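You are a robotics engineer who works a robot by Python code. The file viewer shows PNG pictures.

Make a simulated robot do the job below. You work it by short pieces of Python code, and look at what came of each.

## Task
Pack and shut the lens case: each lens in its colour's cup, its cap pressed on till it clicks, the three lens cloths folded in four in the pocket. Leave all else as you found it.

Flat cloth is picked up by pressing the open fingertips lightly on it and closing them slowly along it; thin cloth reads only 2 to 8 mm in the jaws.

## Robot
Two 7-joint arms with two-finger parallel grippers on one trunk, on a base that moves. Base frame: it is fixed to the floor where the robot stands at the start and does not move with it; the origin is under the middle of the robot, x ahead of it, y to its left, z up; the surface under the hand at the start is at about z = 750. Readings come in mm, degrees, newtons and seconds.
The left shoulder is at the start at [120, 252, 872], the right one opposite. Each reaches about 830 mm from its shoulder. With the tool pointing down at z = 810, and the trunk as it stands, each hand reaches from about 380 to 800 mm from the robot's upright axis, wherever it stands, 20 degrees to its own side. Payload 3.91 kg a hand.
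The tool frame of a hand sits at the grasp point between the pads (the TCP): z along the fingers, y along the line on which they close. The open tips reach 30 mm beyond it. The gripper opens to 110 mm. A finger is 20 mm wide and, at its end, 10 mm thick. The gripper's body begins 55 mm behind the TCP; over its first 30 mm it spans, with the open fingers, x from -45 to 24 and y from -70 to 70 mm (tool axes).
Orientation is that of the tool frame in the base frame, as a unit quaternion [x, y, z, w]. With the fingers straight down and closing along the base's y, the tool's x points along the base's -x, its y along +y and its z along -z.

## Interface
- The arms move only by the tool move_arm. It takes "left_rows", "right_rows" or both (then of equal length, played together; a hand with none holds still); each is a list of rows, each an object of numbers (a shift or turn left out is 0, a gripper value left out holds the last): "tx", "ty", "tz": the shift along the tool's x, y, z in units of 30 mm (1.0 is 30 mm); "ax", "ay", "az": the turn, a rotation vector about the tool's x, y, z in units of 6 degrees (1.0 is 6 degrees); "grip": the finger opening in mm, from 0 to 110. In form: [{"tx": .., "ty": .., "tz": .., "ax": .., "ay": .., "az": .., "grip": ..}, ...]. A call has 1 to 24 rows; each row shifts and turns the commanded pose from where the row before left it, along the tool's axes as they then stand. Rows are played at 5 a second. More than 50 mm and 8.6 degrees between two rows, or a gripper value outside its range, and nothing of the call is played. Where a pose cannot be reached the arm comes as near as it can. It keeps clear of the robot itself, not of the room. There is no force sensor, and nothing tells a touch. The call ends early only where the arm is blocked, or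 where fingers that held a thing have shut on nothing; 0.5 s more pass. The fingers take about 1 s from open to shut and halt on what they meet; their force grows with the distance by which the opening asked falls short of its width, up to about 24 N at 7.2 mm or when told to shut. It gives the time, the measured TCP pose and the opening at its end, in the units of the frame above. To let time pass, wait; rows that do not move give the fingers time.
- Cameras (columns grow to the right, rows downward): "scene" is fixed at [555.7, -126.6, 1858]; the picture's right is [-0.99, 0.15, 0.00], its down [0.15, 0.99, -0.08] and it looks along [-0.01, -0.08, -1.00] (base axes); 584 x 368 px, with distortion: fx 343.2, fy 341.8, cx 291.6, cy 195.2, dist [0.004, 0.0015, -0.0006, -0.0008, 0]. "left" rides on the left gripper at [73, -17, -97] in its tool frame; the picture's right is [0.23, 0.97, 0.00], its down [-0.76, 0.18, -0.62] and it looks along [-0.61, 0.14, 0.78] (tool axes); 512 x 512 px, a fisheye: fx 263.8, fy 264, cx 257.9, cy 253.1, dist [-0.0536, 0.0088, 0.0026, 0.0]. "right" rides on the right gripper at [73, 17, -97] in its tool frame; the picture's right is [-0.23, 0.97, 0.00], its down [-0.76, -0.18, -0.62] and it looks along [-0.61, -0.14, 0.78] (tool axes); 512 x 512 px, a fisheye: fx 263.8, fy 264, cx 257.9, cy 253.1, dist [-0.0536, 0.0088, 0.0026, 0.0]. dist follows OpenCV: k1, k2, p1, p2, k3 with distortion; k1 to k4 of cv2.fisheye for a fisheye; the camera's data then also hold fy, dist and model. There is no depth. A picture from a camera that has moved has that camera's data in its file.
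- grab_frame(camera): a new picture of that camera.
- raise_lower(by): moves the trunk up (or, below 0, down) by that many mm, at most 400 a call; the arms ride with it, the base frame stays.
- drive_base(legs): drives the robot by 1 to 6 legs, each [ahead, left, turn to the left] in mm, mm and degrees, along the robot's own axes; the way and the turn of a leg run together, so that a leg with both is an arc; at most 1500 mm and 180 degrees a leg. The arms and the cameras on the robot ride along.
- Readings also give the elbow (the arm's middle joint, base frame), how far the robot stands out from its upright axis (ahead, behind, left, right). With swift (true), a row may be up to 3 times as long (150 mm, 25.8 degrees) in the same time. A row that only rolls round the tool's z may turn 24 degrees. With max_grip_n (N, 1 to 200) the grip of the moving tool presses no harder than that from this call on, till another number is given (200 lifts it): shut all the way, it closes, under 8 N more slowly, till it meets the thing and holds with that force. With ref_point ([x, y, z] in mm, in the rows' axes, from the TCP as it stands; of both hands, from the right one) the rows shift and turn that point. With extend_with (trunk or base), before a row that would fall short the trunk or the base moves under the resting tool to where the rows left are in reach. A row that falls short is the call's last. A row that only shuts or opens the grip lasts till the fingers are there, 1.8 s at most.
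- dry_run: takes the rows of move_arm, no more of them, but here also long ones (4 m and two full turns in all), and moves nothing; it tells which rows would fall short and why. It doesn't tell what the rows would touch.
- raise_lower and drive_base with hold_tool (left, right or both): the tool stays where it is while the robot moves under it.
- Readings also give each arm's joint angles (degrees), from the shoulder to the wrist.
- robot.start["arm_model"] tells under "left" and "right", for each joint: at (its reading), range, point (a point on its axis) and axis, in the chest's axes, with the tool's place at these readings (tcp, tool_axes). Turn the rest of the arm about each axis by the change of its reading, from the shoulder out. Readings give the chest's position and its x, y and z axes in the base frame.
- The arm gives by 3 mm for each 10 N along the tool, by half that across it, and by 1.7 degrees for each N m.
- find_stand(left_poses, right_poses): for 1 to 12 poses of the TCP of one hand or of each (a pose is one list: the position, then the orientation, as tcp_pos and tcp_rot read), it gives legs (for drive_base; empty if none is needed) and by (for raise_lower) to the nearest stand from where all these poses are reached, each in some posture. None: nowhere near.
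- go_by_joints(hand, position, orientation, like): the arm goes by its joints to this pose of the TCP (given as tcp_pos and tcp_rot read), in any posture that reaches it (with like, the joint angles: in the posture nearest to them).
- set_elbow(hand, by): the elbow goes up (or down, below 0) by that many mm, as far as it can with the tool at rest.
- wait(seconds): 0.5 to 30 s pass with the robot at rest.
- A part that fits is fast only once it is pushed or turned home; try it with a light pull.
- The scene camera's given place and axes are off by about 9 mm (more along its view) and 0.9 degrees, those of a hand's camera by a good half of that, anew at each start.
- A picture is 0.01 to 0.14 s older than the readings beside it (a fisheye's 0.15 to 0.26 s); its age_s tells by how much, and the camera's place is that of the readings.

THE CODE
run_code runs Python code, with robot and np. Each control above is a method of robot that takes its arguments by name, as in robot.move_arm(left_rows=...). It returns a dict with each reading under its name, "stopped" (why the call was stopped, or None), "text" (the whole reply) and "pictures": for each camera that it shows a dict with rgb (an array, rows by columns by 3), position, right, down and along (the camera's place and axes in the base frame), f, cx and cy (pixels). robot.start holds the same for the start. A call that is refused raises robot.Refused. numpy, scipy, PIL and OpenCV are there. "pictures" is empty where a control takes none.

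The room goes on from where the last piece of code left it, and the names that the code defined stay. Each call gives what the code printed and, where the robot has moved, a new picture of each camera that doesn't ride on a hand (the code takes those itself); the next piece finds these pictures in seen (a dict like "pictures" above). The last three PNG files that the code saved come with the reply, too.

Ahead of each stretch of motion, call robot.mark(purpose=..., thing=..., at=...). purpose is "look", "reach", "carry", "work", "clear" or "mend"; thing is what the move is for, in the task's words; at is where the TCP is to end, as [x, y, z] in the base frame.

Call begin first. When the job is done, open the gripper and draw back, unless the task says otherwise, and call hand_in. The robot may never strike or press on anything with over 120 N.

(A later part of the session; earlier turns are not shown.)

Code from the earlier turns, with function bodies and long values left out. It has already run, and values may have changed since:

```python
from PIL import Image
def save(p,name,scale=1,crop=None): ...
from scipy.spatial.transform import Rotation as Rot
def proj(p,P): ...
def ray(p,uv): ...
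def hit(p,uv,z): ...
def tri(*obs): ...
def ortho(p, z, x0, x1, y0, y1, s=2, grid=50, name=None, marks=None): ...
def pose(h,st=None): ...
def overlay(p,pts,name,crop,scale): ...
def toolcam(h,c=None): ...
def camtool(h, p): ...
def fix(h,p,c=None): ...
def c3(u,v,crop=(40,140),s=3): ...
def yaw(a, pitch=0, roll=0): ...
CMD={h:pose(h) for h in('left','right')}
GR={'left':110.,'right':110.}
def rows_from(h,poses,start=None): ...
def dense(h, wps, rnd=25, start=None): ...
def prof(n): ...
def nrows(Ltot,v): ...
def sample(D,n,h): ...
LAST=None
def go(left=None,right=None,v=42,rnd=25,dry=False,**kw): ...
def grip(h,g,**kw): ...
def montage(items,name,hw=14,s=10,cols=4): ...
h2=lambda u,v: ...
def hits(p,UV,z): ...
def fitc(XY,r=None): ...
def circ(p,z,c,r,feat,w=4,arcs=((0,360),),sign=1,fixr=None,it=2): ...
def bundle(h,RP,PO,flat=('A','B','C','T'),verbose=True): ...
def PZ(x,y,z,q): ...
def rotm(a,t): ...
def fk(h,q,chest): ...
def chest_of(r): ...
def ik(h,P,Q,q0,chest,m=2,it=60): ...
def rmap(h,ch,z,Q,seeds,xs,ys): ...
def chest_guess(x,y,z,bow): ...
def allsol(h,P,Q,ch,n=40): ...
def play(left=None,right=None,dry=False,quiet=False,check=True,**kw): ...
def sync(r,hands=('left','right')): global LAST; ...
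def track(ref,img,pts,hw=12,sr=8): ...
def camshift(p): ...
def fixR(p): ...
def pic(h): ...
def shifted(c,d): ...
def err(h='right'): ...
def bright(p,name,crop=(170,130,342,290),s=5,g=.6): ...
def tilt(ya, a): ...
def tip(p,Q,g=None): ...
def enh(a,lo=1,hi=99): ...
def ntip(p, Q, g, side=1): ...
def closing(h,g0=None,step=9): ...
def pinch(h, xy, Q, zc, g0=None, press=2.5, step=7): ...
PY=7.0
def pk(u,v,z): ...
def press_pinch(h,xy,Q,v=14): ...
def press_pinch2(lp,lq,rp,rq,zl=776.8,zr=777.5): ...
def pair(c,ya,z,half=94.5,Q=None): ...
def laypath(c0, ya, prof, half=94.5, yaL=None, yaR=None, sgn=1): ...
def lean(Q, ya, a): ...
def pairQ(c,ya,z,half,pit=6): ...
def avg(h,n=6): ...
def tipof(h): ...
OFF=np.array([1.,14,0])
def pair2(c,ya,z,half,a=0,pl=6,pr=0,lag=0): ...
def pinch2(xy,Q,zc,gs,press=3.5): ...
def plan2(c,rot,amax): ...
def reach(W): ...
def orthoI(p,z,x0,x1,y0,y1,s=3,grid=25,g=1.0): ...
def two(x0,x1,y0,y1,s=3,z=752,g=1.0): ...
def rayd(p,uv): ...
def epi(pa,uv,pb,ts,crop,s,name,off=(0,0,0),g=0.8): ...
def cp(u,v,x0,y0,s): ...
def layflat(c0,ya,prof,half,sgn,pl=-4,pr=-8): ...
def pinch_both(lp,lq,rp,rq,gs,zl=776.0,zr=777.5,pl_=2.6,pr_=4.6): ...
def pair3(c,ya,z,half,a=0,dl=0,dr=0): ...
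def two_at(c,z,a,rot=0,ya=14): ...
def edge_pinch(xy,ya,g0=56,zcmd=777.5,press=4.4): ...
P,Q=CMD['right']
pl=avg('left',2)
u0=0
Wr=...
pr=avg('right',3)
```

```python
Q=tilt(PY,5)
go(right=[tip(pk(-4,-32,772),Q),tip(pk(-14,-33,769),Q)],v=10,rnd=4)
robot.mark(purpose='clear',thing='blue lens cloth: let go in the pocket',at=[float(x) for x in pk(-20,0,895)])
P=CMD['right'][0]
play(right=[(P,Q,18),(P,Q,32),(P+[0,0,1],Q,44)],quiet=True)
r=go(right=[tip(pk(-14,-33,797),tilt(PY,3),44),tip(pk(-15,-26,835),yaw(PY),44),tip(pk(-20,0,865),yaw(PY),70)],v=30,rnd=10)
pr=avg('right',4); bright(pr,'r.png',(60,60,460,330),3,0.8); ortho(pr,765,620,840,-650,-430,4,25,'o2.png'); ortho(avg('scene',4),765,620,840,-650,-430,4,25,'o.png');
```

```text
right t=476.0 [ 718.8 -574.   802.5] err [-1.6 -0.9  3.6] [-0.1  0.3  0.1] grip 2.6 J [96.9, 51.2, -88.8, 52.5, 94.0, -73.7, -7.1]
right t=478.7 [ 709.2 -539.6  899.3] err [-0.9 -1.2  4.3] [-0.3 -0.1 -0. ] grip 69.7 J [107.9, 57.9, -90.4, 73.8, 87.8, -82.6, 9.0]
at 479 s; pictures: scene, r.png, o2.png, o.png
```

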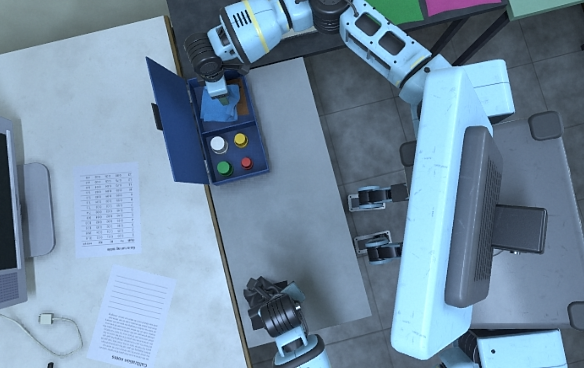

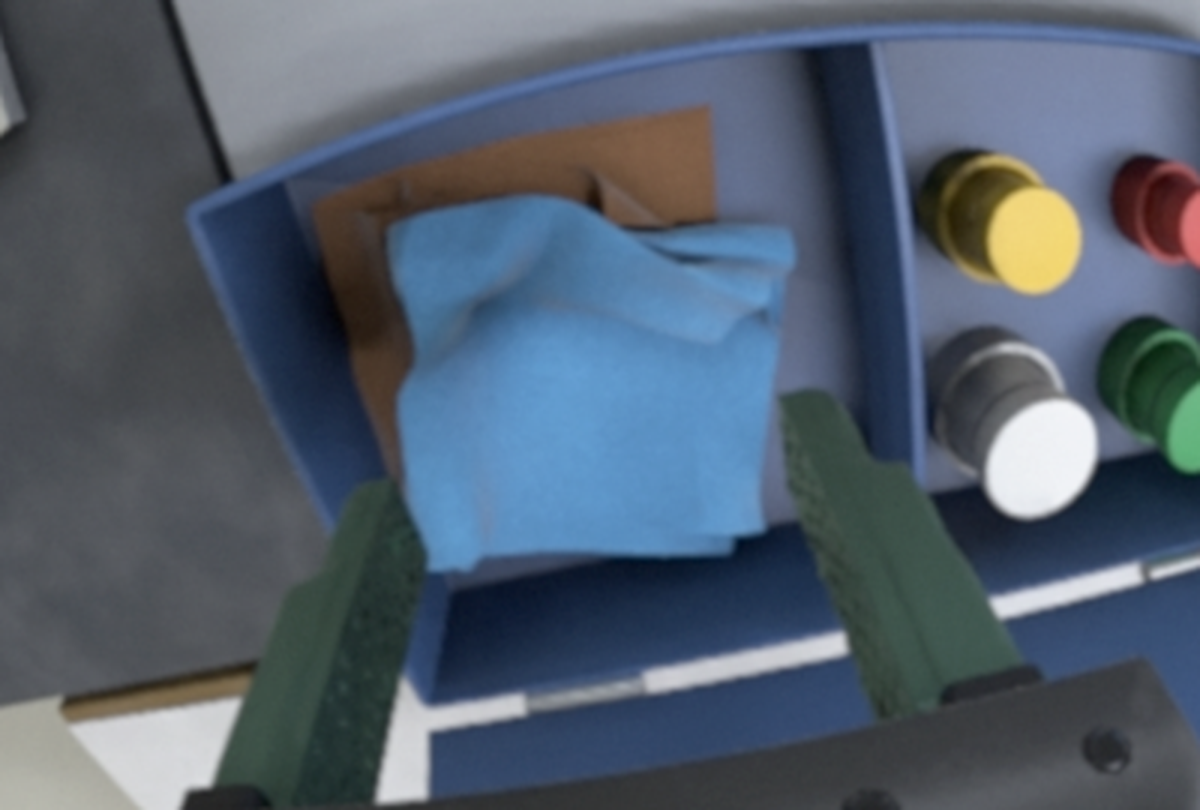

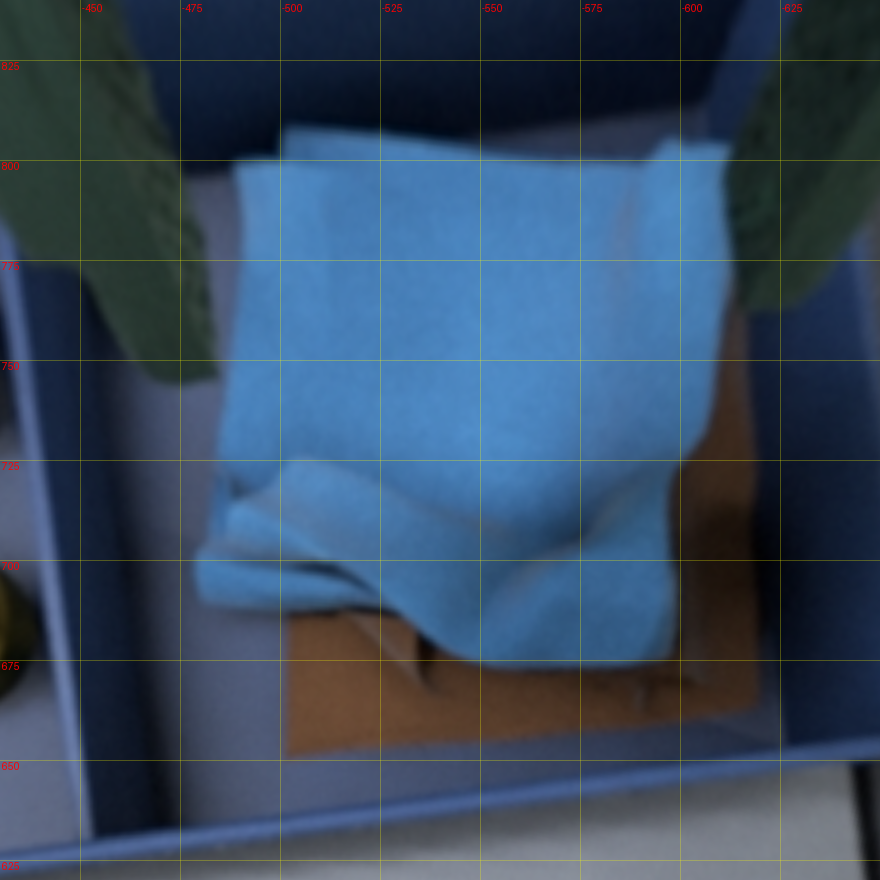

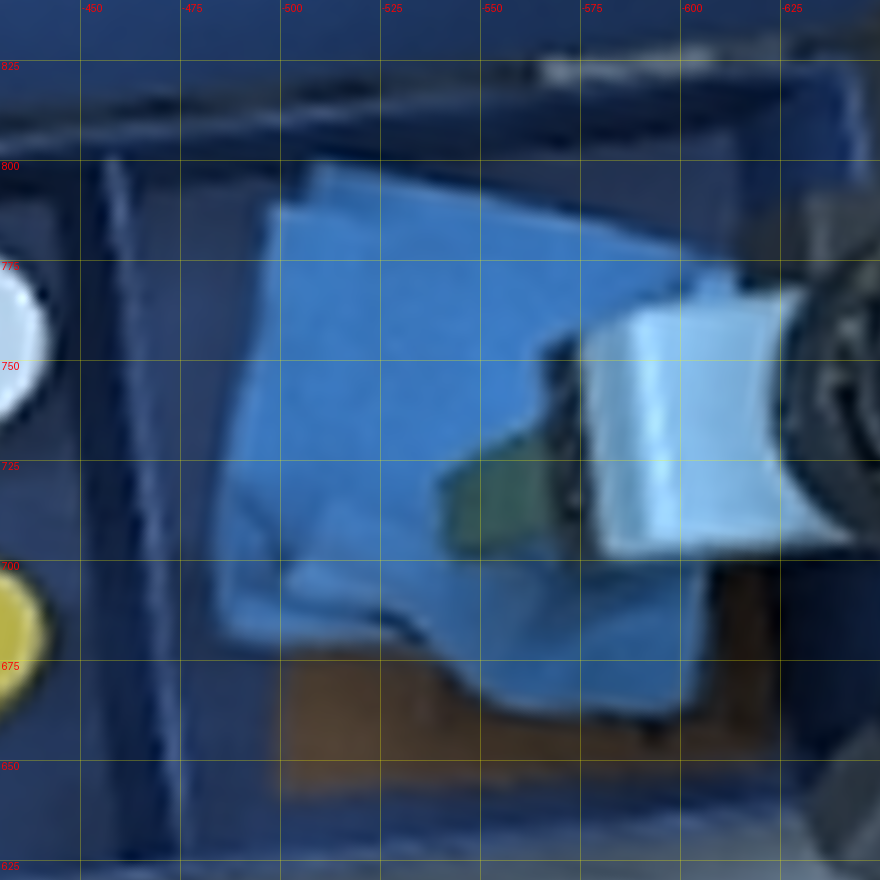

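```python
ps=avg('scene',6); psR=dict(ps); psR['position']=ps['position']+np.array([13,6,0])
def o2px(p,x,y,z): return proj(p,np.array([x,y,z],float))
def tri_o(a,b,z=765):
    return tri((pr,o2px(pr,*a,z)),(psR,o2px(ps,*b,z)))
for nm,a,b in [('brown corner',(651,-502),(641,-499)),('far corner1',(808,-501),(799,-508)),('far corner2',(800,-489),(789,-497)),('fold far end',(804,-603),(773,-608)),('low tube end',(690,-481),(681,-487)),('top tube end',(712,-487),(695,-502)),('near right',(675,-596),(663,-602)),('crest',(725,-504),(714,-511))]:
    print(nm,tri_o(a,b))
save(ps,'s.png',14,(190,70,260,135))
```

```text
brown corner (array([ 653.9, -499.4,  746.6]), [array([0.3, 1.5]), array([ 0.4, -0.1])])
far corner1 (array([ 811.3, -501.6,  762.7]), [array([-0.8,  1.2]), array([0.4, 0.3])])
far corner2 (array([ 800.8, -489.8,  765.7]), [array([-0.6,  1.1]), array([0.4, 0.2])])
fold far end (array([ 780.6, -591.3,  794.9]), [array([ 2.1, -1. ]), array([-0.3, -0.7])])
low tube end (array([ 692.2, -481. ,  763.8]), [array([-0.2,  2. ]), array([0.6, 0. ])])
top tube end (array([ 705.9, -490.2,  782.3]), [array([ 0.2, -0.1]), array([-0. , -0.1])])
near right (array([ 675.2, -595.2,  767.4]), [array([0.3, 0.6]), array([ 0.2, -0.1])])
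crest (array([ 725.9, -504.4,  765.4]), [array([-0.3,  1.1]), array([0.3, 0.1])])
at 479 s; pictures: s.png
```

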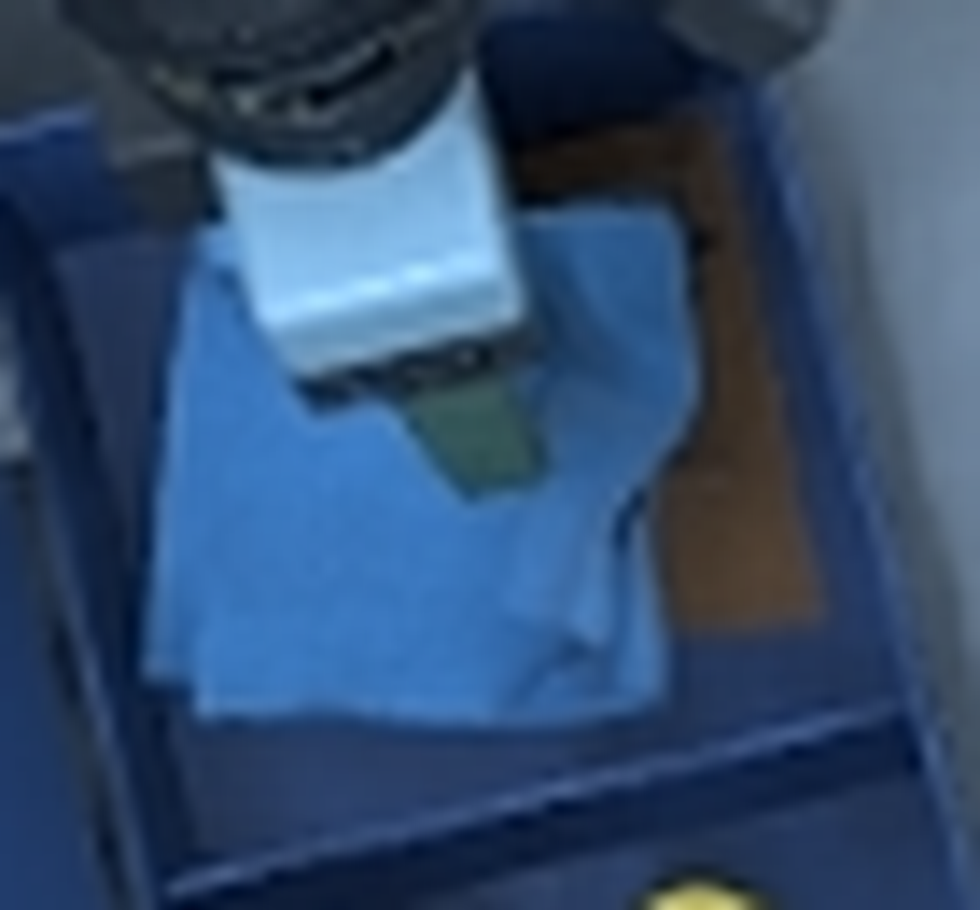

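```python
print(CMD,GR,OFF)
ps=robot.grab_frame(camera='scene')
print(ps.keys())
```

```text
{'left': (array([610.,  60., 915.]), Rotation.from_matrix(array([[ 0.5      , -0.8660254,  0.       ],
                            [-0.8660254, -0.5      ,  0.       ],
                            [-0.       ,  0.       , -1.       ]]))), 'right': (array([ 710.14907697, -538.43738687,  895.        ]), Rotation.from_matrix(array([[-0.99254615, -0.12186934,  0.        ],
                            [-0.12186934,  0.99254615,  0.        ],
                            [-0.        ,  0.        , -1.        ]])))} {'left': 0, 'right': 70} [ 1. 14.  0.]
dict_keys(['stopped', 'text', 'taken', 'pictures'])
at 479 s; pictures: none, as the robot has not moved
```

```python
pl=avg('left',6); pr=avg('right',4); ps=avg('scene',6)
save(ps,'s.png',2)
bright(pl,'l.png',(0,0,512,512),2,.55)
Image.fromarray(np.array(orthoI(pl,752,500,800,-50,260,3,25,.5))).save('o.png')
print(LAST['text'])
```

```text
t: 478.7
left_tcp_pos: [610.9, 59.8, 914.4]
left_tcp_rot: [0.867, -0.499, -0.001, 0.0]
left_grip_width: 0.0
left_joint angles: [107.9, 35.4, -89.9, 108.4, -96.8, 88.1, 13.3]
left_elbow: [494.0, 345.0, 1119.0]
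right_tcp_pos: [709.2, -539.6, 899.3]
right_tcp_rot: [-0.061, 0.998, -0.003, 0.001]
right_grip_width: 69.7
right_joint angles: [107.9, 57.9, -90.4, 73.8, 87.8, -82.6, 9.0]
right_elbow: [406.8, -594.1, 1129.0]
right joints allow a turn about the tool's z of: [160.0, -180.0]
trunk travel left (down, up): [-417.0, 98.0]
robot x, y, heading: [148.7, -77.1, 0.0]
stands out: [600.0, 280.0, 480.0, 580.0]
chest position: [188.9, -75.3, 1163.2]
chest axes: [[0.9059, 0.0, -0.4234], [0.0, 1.0, 0.0], [0.4234, 0.0, 0.9059]]
at 479 s; pictures: s.png, l.png, o.png
```

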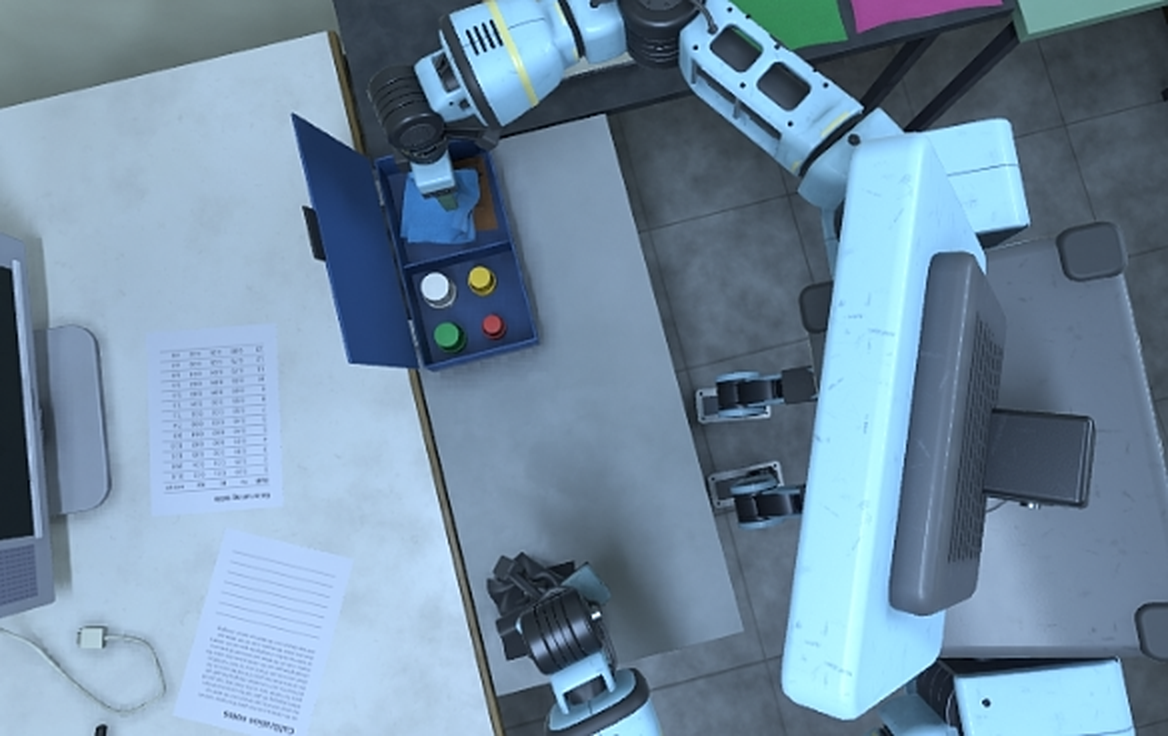

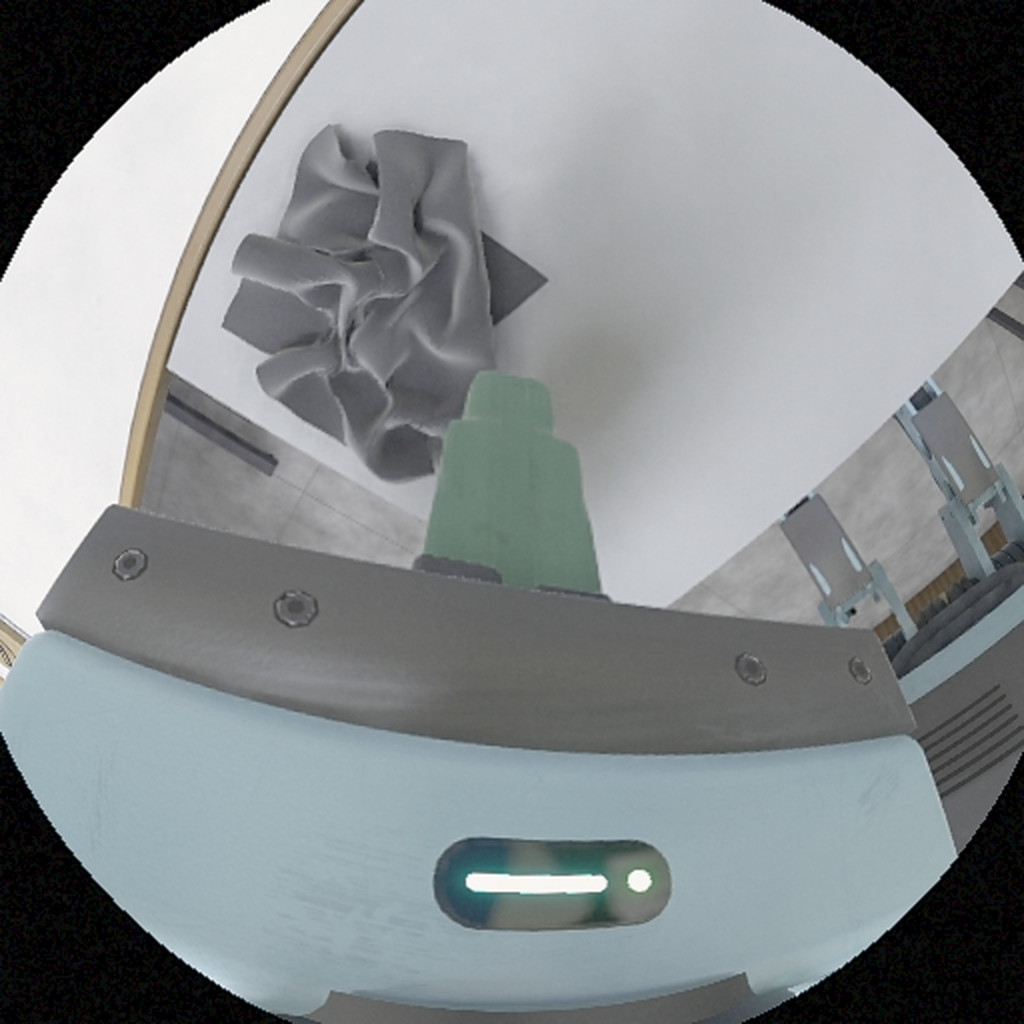

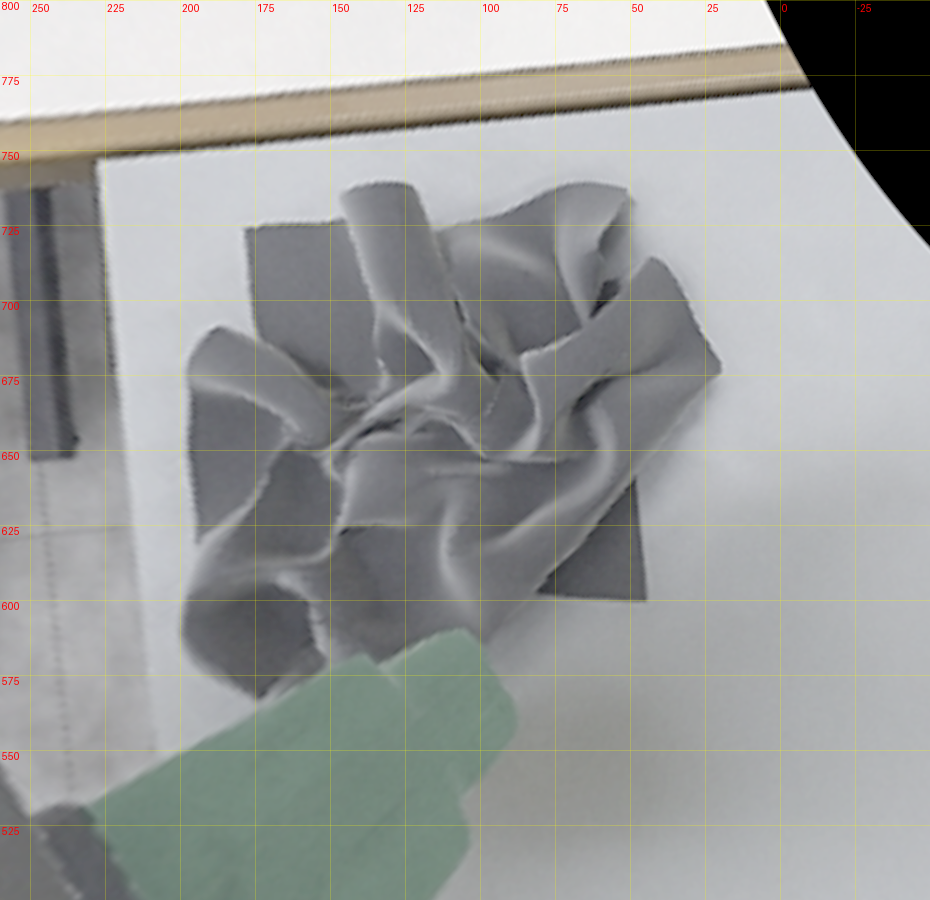

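```python
bright(pl,'l.png',(100,50,290,250),5,.5)
bright(pr,'r.png',(0,0,512,512),2,.7)
save(ps,'s.png',6,(170,55,290,200))
```

```text
at 479 s; pictures: l.png, r.png, s.png
```

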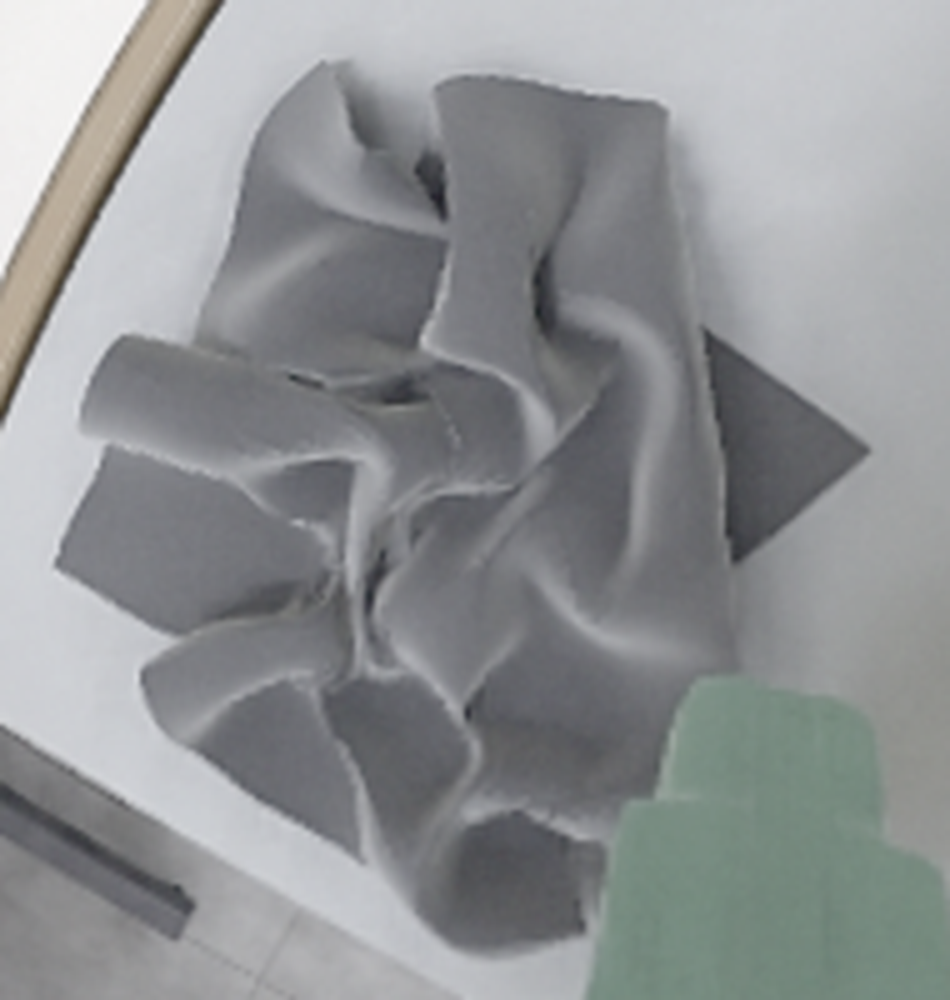

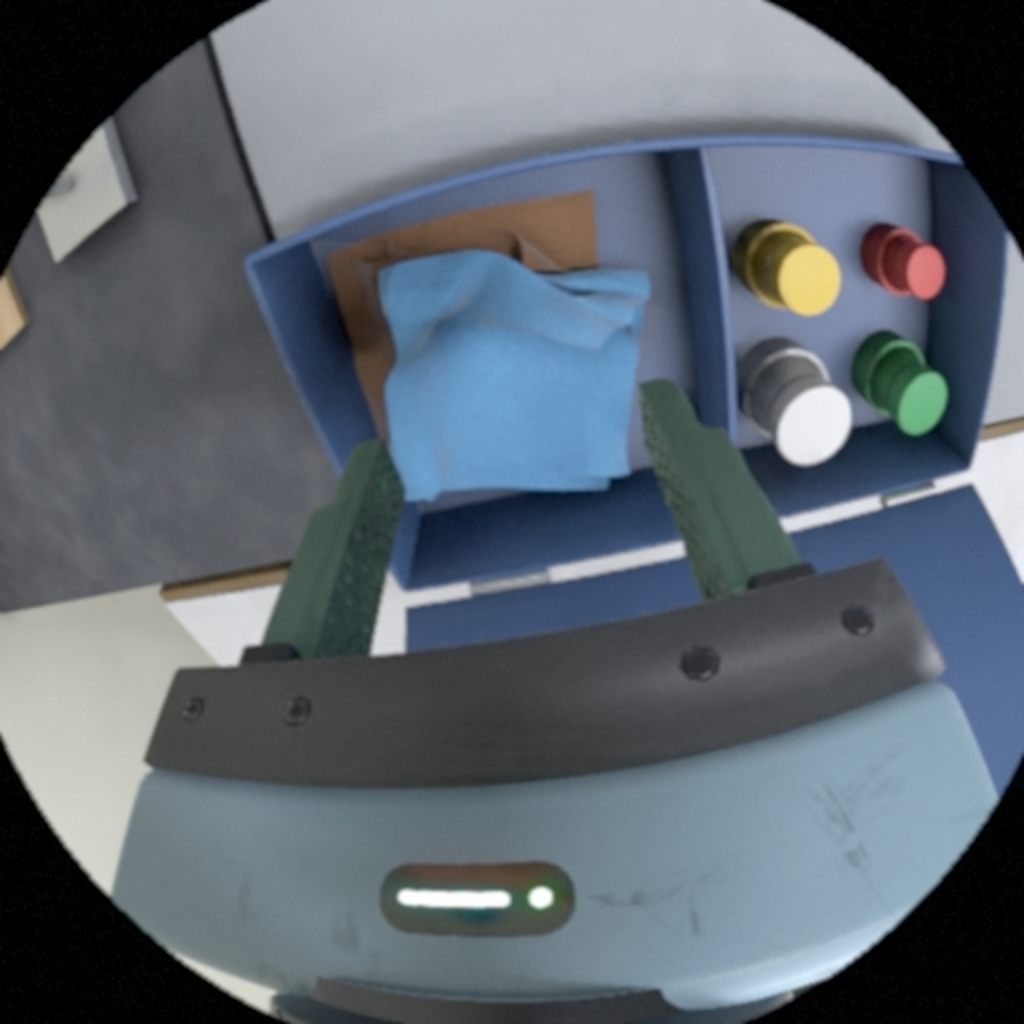

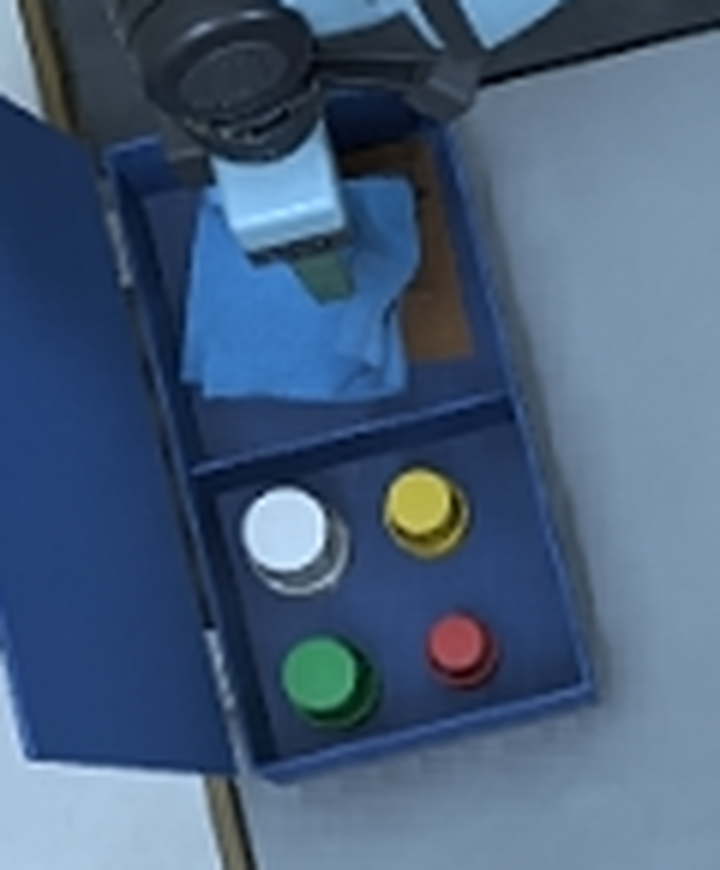

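```python
Image.fromarray(np.hstack([np.array(orthoI(pr,z,640,820,-630,-440,3.5,10,1.2)) for z in (768,785)])).save('o.png')
```

```text
at 479 s; pictures: o.png
```

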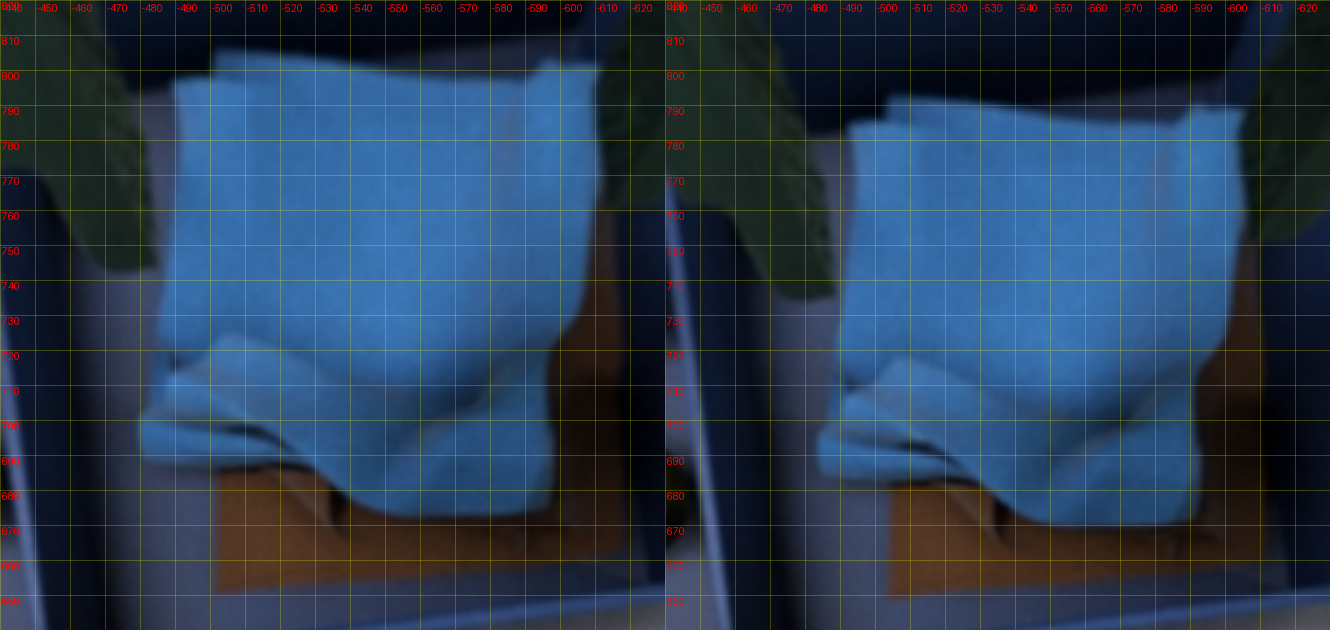

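```python
def tryR(wr,wl=None):
    a={'right_rows':rows_from('right',[(p,q,None) for p,q,_ in sample(dense('right',wr),24,'right')])}
    if wl: a['left_rows']=rows_from('left',[(p,q,None) for p,q,_ in sample(dense('left',wl),24,'left')])
    return robot.dry_run(**a)['text']
QB=yaw(180)
for ya in (0,45,90):
  for ro in (0,10,20):
    Q=Rot.from_rotvec(np.radians(ro)*np.array([1,0,0]))*yaw(ya)
    print(ya,ro,Q.apply([0,0,1]).round(2),tryR([([640,-300,930],yaw(ya/2)),tip([609,60,830],Q),tip([609,67,748],Q)],[([716,173,860],QB),([716,173,778],QB)])[:260])
```

```text
0 0 [ 0.  0. -1.] every row is in reach
0 10 [ 0.    0.17 -0.98] every row is in reach
0 20 [ 0.    0.34 -0.94] every row is in reach
45 0 [ 0.  0. -1.] every row is in reach
45 10 [ 0.    0.17 -0.98] every row is in reach
45 20 [-0.    0.34 -0.94] every row is in reach
90 0 [ 0.  0. -1.] every row is in reach
90 10 [ 0.    0.17 -0.98] every row is in reach
90 20 [-0.    0.34 -0.94] every row is in reach
at 479 s; pictures: scene
```

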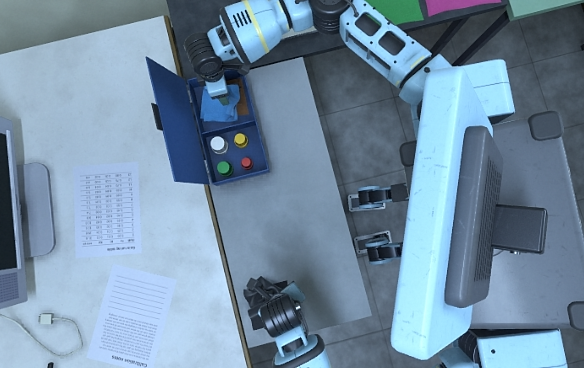

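```python
Q=yaw(7)
robot.mark(purpose='work',thing='blue lens cloth: smooth its curled edge',at=[682,-512,801])
go(right=[([748,-508,825],Q,14),([746,-508,801],Q,14),([682,-512,801],Q,14)],v=20,rnd=8)
robot.mark(purpose='clear',thing='blue lens cloth',at=[690,-490,895])
go(right=[([680,-510,850],Q,14),([690,-490,895],yaw(12),0)],v=35,rnd=10)
pr=avg('right',4)
bright(pr,'r.png',(60,40,380,320),3,.7)
Image.fromarray(np.hstack([np.array(orthoI(pr,z,640,820,-630,-440,3.5,10,1.0)) for z in (768,)])).save('o.png')
```

```text
right t=481.3 [ 680.1 -513.3  804.6] err [-1.9 -1.3  3.6] [ 0.  -0.1  0.1] grip 14.3 J [98.0, 58.1, -92.4, 78.8, 84.2, -71.6, 14.8]
right t=482.6 [ 688.9 -490.3  898.4] err [-1.1 -0.3  3.4] [-0.   0.2 -0.1] grip 0.0 J [107.3, 58.9, -90.4, 84.7, 86.7, -82.9, 14.0]
at 483 s; pictures: scene, r.png, o.png
```

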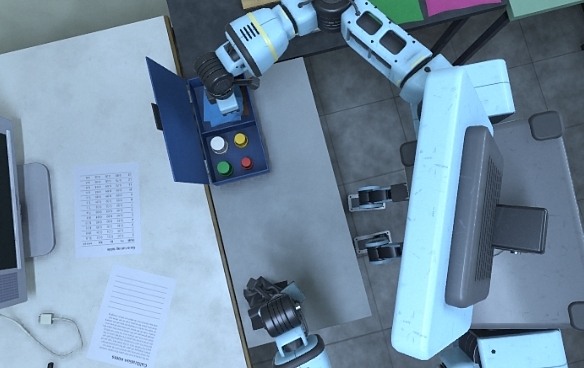

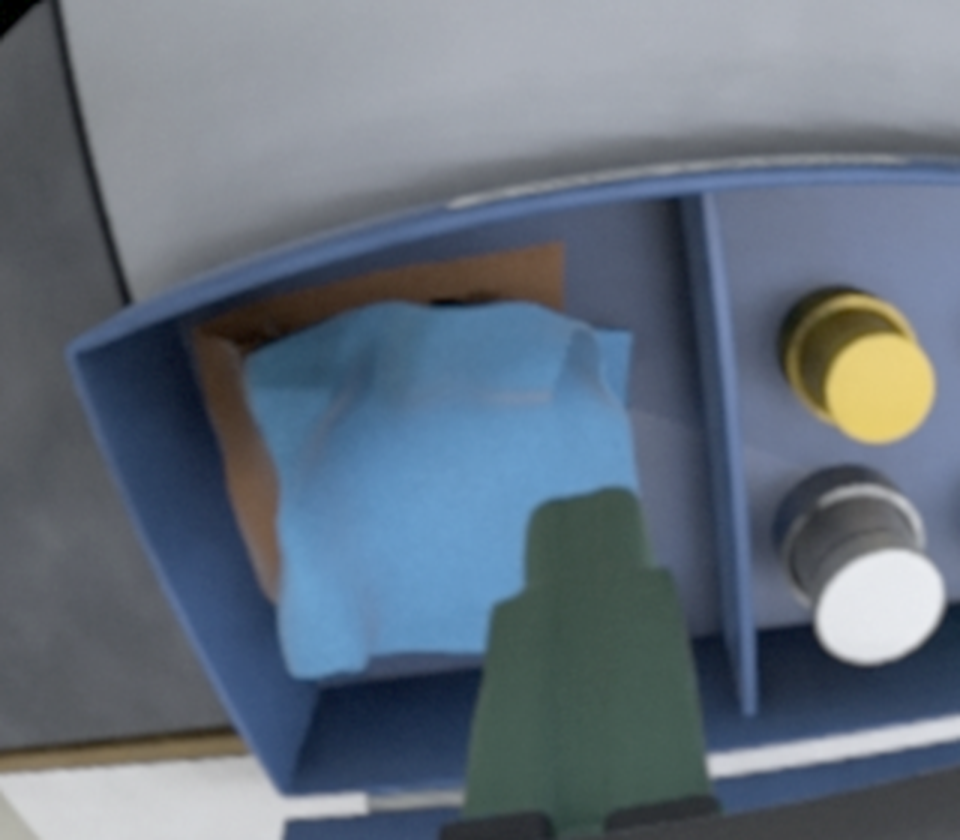

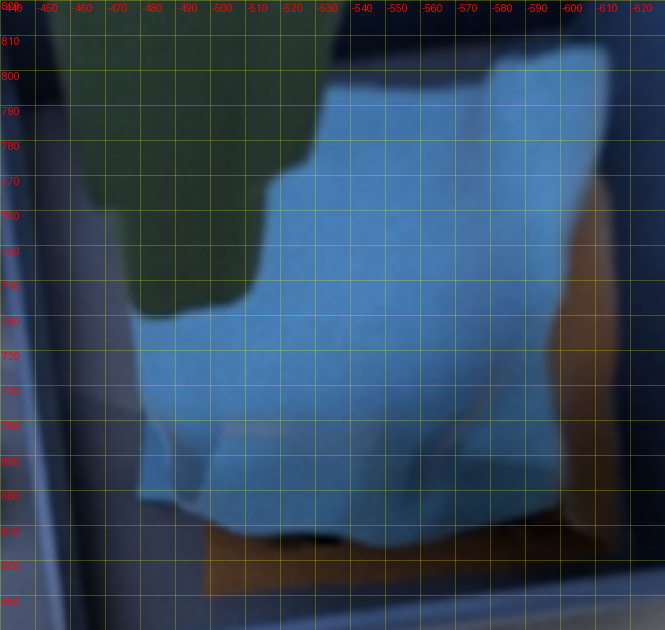

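```python
robot.mark(purpose='reach',thing='dark lens cloth: two opposite corners',at=[609,66,835])
go(left=[([700,158,890],yaw(120)),([714,171,835],yaw(120))],right=[([640,-280,905],yaw(30)),([606,40,880],yaw(45)),([609,66,835],yaw(45))],v=45,rnd=20)
pl=avg('left',4); pr=avg('right',4)
two(540,780,-20,240,2.5,752,.5)
```

```text
left t=486.1 [715.  171.6 834.8] err [ 1.   0.6 -0.2] [0.1 0.1 0.2] grip 0.0 J [102.4, 38.3, -92.6, 81.5, -98.5, 78.3, -15.6]
right t=486.1 [607.7  65.8 836.3] err [-1.3 -0.2  1.3] [-0.4  0.1 -0.1] grip 0.0 J [101.6, -13.1, -96.2, 63.1, 79.6, -81.8, 32.8]
at 486 s; pictures: scene, o.png
```

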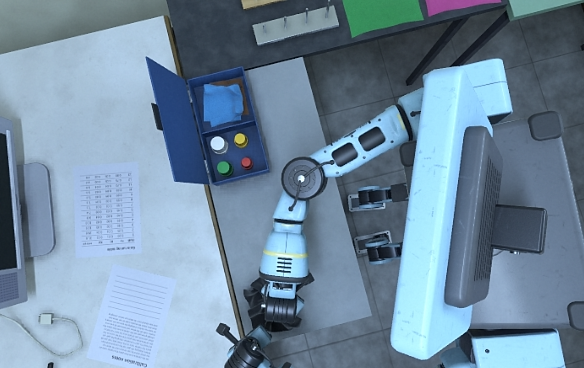

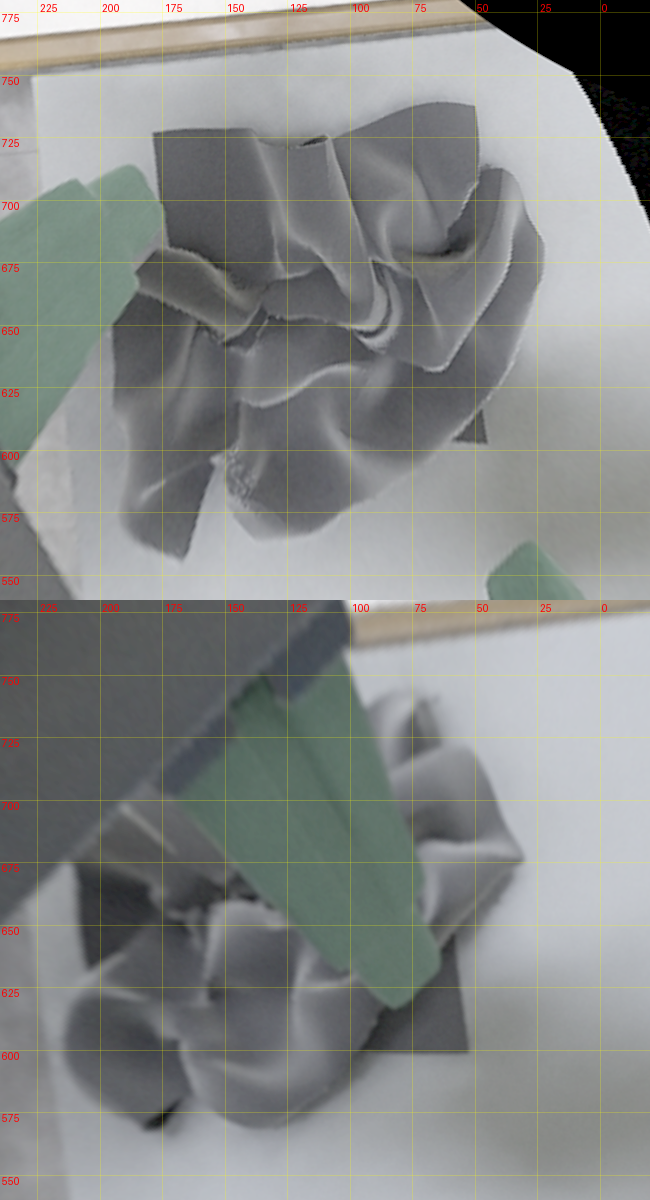

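```python
robot.mark(purpose='work',thing='dark lens cloth: draw out the first diagonal',at=[517,-55,777])
go(left=[([715,168.5,800],),([715,168.5,775.5],)],right=[([608,61,800],),([608,61,776],)],v=20,rnd=6)
print(LAST['chest position'])
assert LAST['left_tcp_pos'][2]>776.5 and LAST['right_tcp_pos'][2]>778.5
go(right=[([517,-55,776],)],v=18)
pl=avg('left',4); pr=avg('right',4)
two(470,790,-110,240,2.0,752,.5)
```

```text
left t=487.2 [715.9 168.2 777.9] err [ 0.9 -0.3  2.4] [-0.1 -0.1  0.2] grip 0.0 J [97.1, 35.2, -93.7, 75.6, -101.2, 72.8, -17.3]
right t=487.2 [607.4  60.6 781.6] err [-0.6 -0.4  5.6] [-0.2 -0.2 -0.1] grip 0.0 J [95.9, -13.8, -98.7, 58.6, 75.7, -77.3, 30.4]
[187.8, -75.9, 1163.1]
right t=489.6 [516.7 -54.8 781.1] err [-0.3  0.2  5.1] [ 0.1 -0.3  0. ] grip 0.0 J [97.4, 9.6, -104.1, 101.6, 68.8, -77.4, 51.5]
at 490 s; pictures: scene, o.png
```

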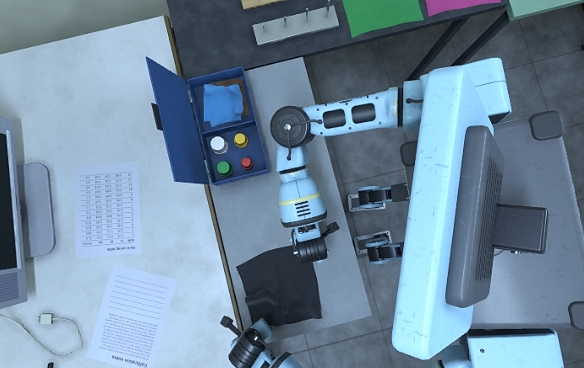

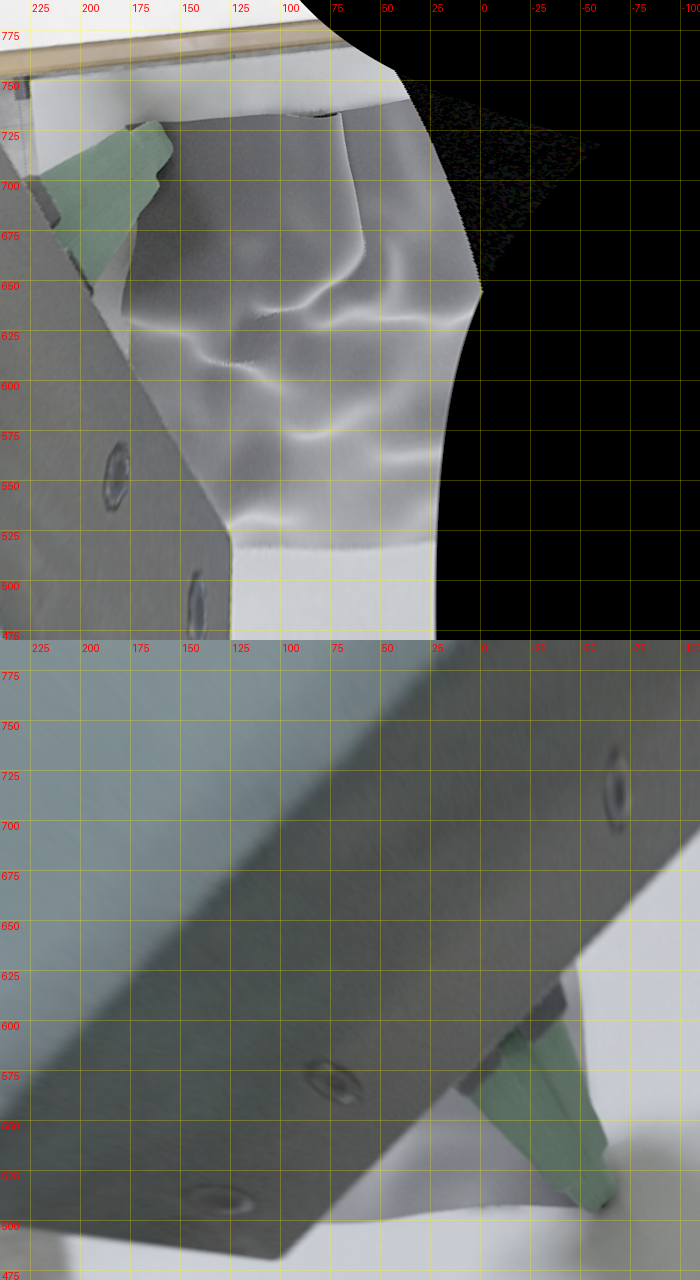

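```python
ps=avg('scene',8)
Image.fromarray(orthoI(ps,752,450,800,-130,240,2.6,25,.5)).save('o.png')
bright(pl,'l.png',(0,0,512,400),2,.6)
```

```text
at 490 s; pictures: o.png, l.png
```

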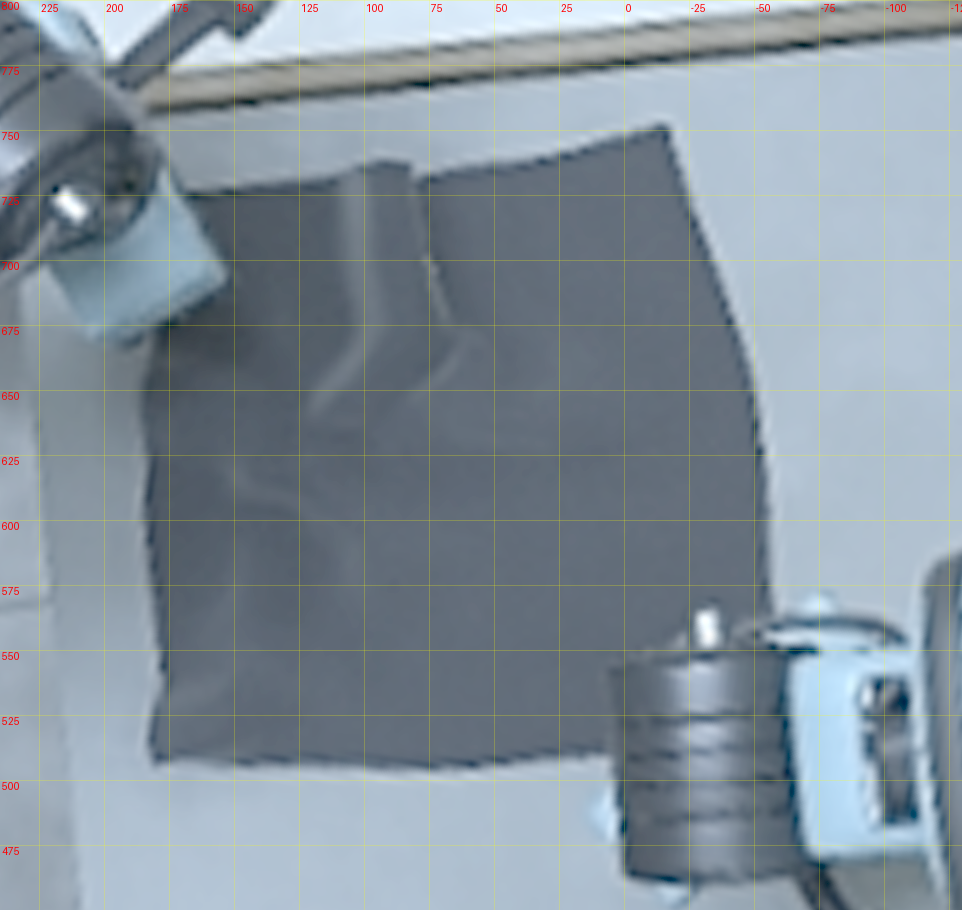

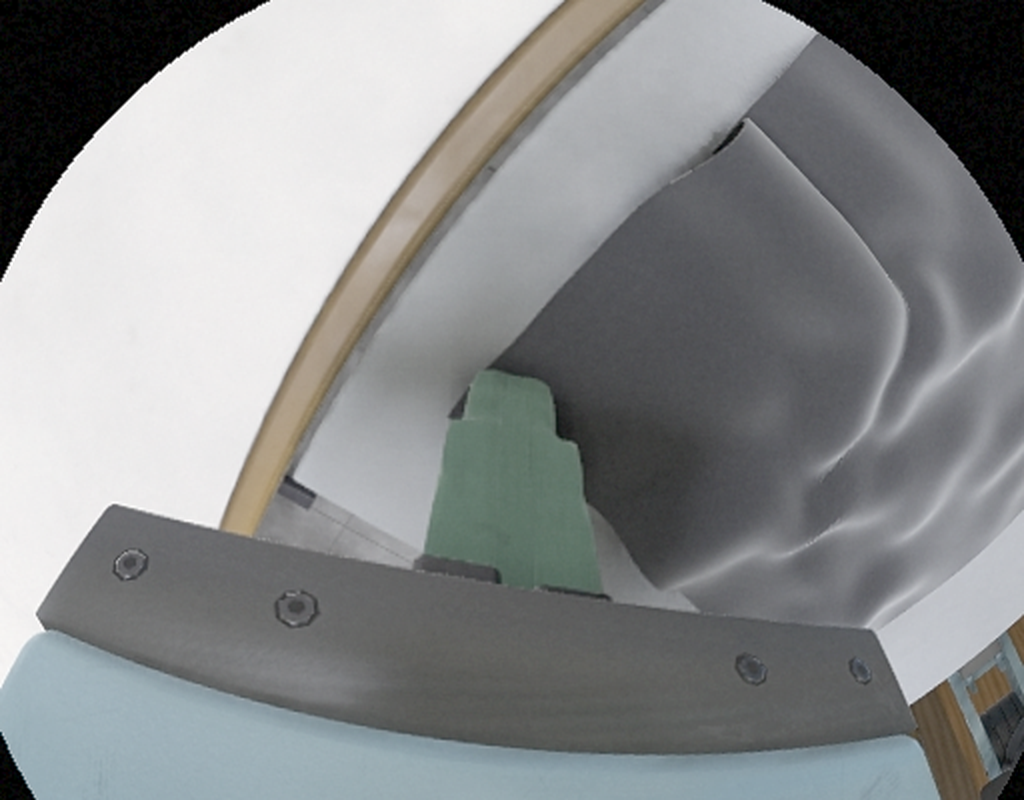

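```python
robot.mark(purpose='work',thing='dark lens cloth: draw out the first diagonal',at=[508,-66,777])
go(right=[([508,-66,776],)],v=14)
robot.mark(purpose='reach',thing='dark lens cloth: far-right corner',at=[739,-8,835])
go(right=[([508,-66,810],),([560,-55,845],),([700,-18,850],yaw(30)),([739,-8,835],yaw(20))],v=45,rnd=12)
pl=avg('left',4); pr=avg('right',4); ps=avg('scene',6)
Image.fromarray(orthoI(pr,752,600,800,-100,120,4,10,.6)).save('o.png')
Image.fromarray(orthoI(ps,752,450,800,-130,240,2.0,25,.5)).save('s.png')
```

```text
right t=490.4 [507.5 -65.4 780.9] err [-0.5  0.6  4.9] [ 0.2 -0.3  0. ] grip 0.0 J [97.3, 11.5, -104.5, 104.8, 67.8, -77.6, 53.0]
right t=492.7 [737.6  -9.3 837. ] err [-1.4 -1.3  2. ] [-0.2 -0.   0. ] grip 0.0 J [102.1, -15.1, -91.4, 31.6, 81.5, -80.6, 27.5]
at 493 s; pictures: scene, o.png, s.png
```

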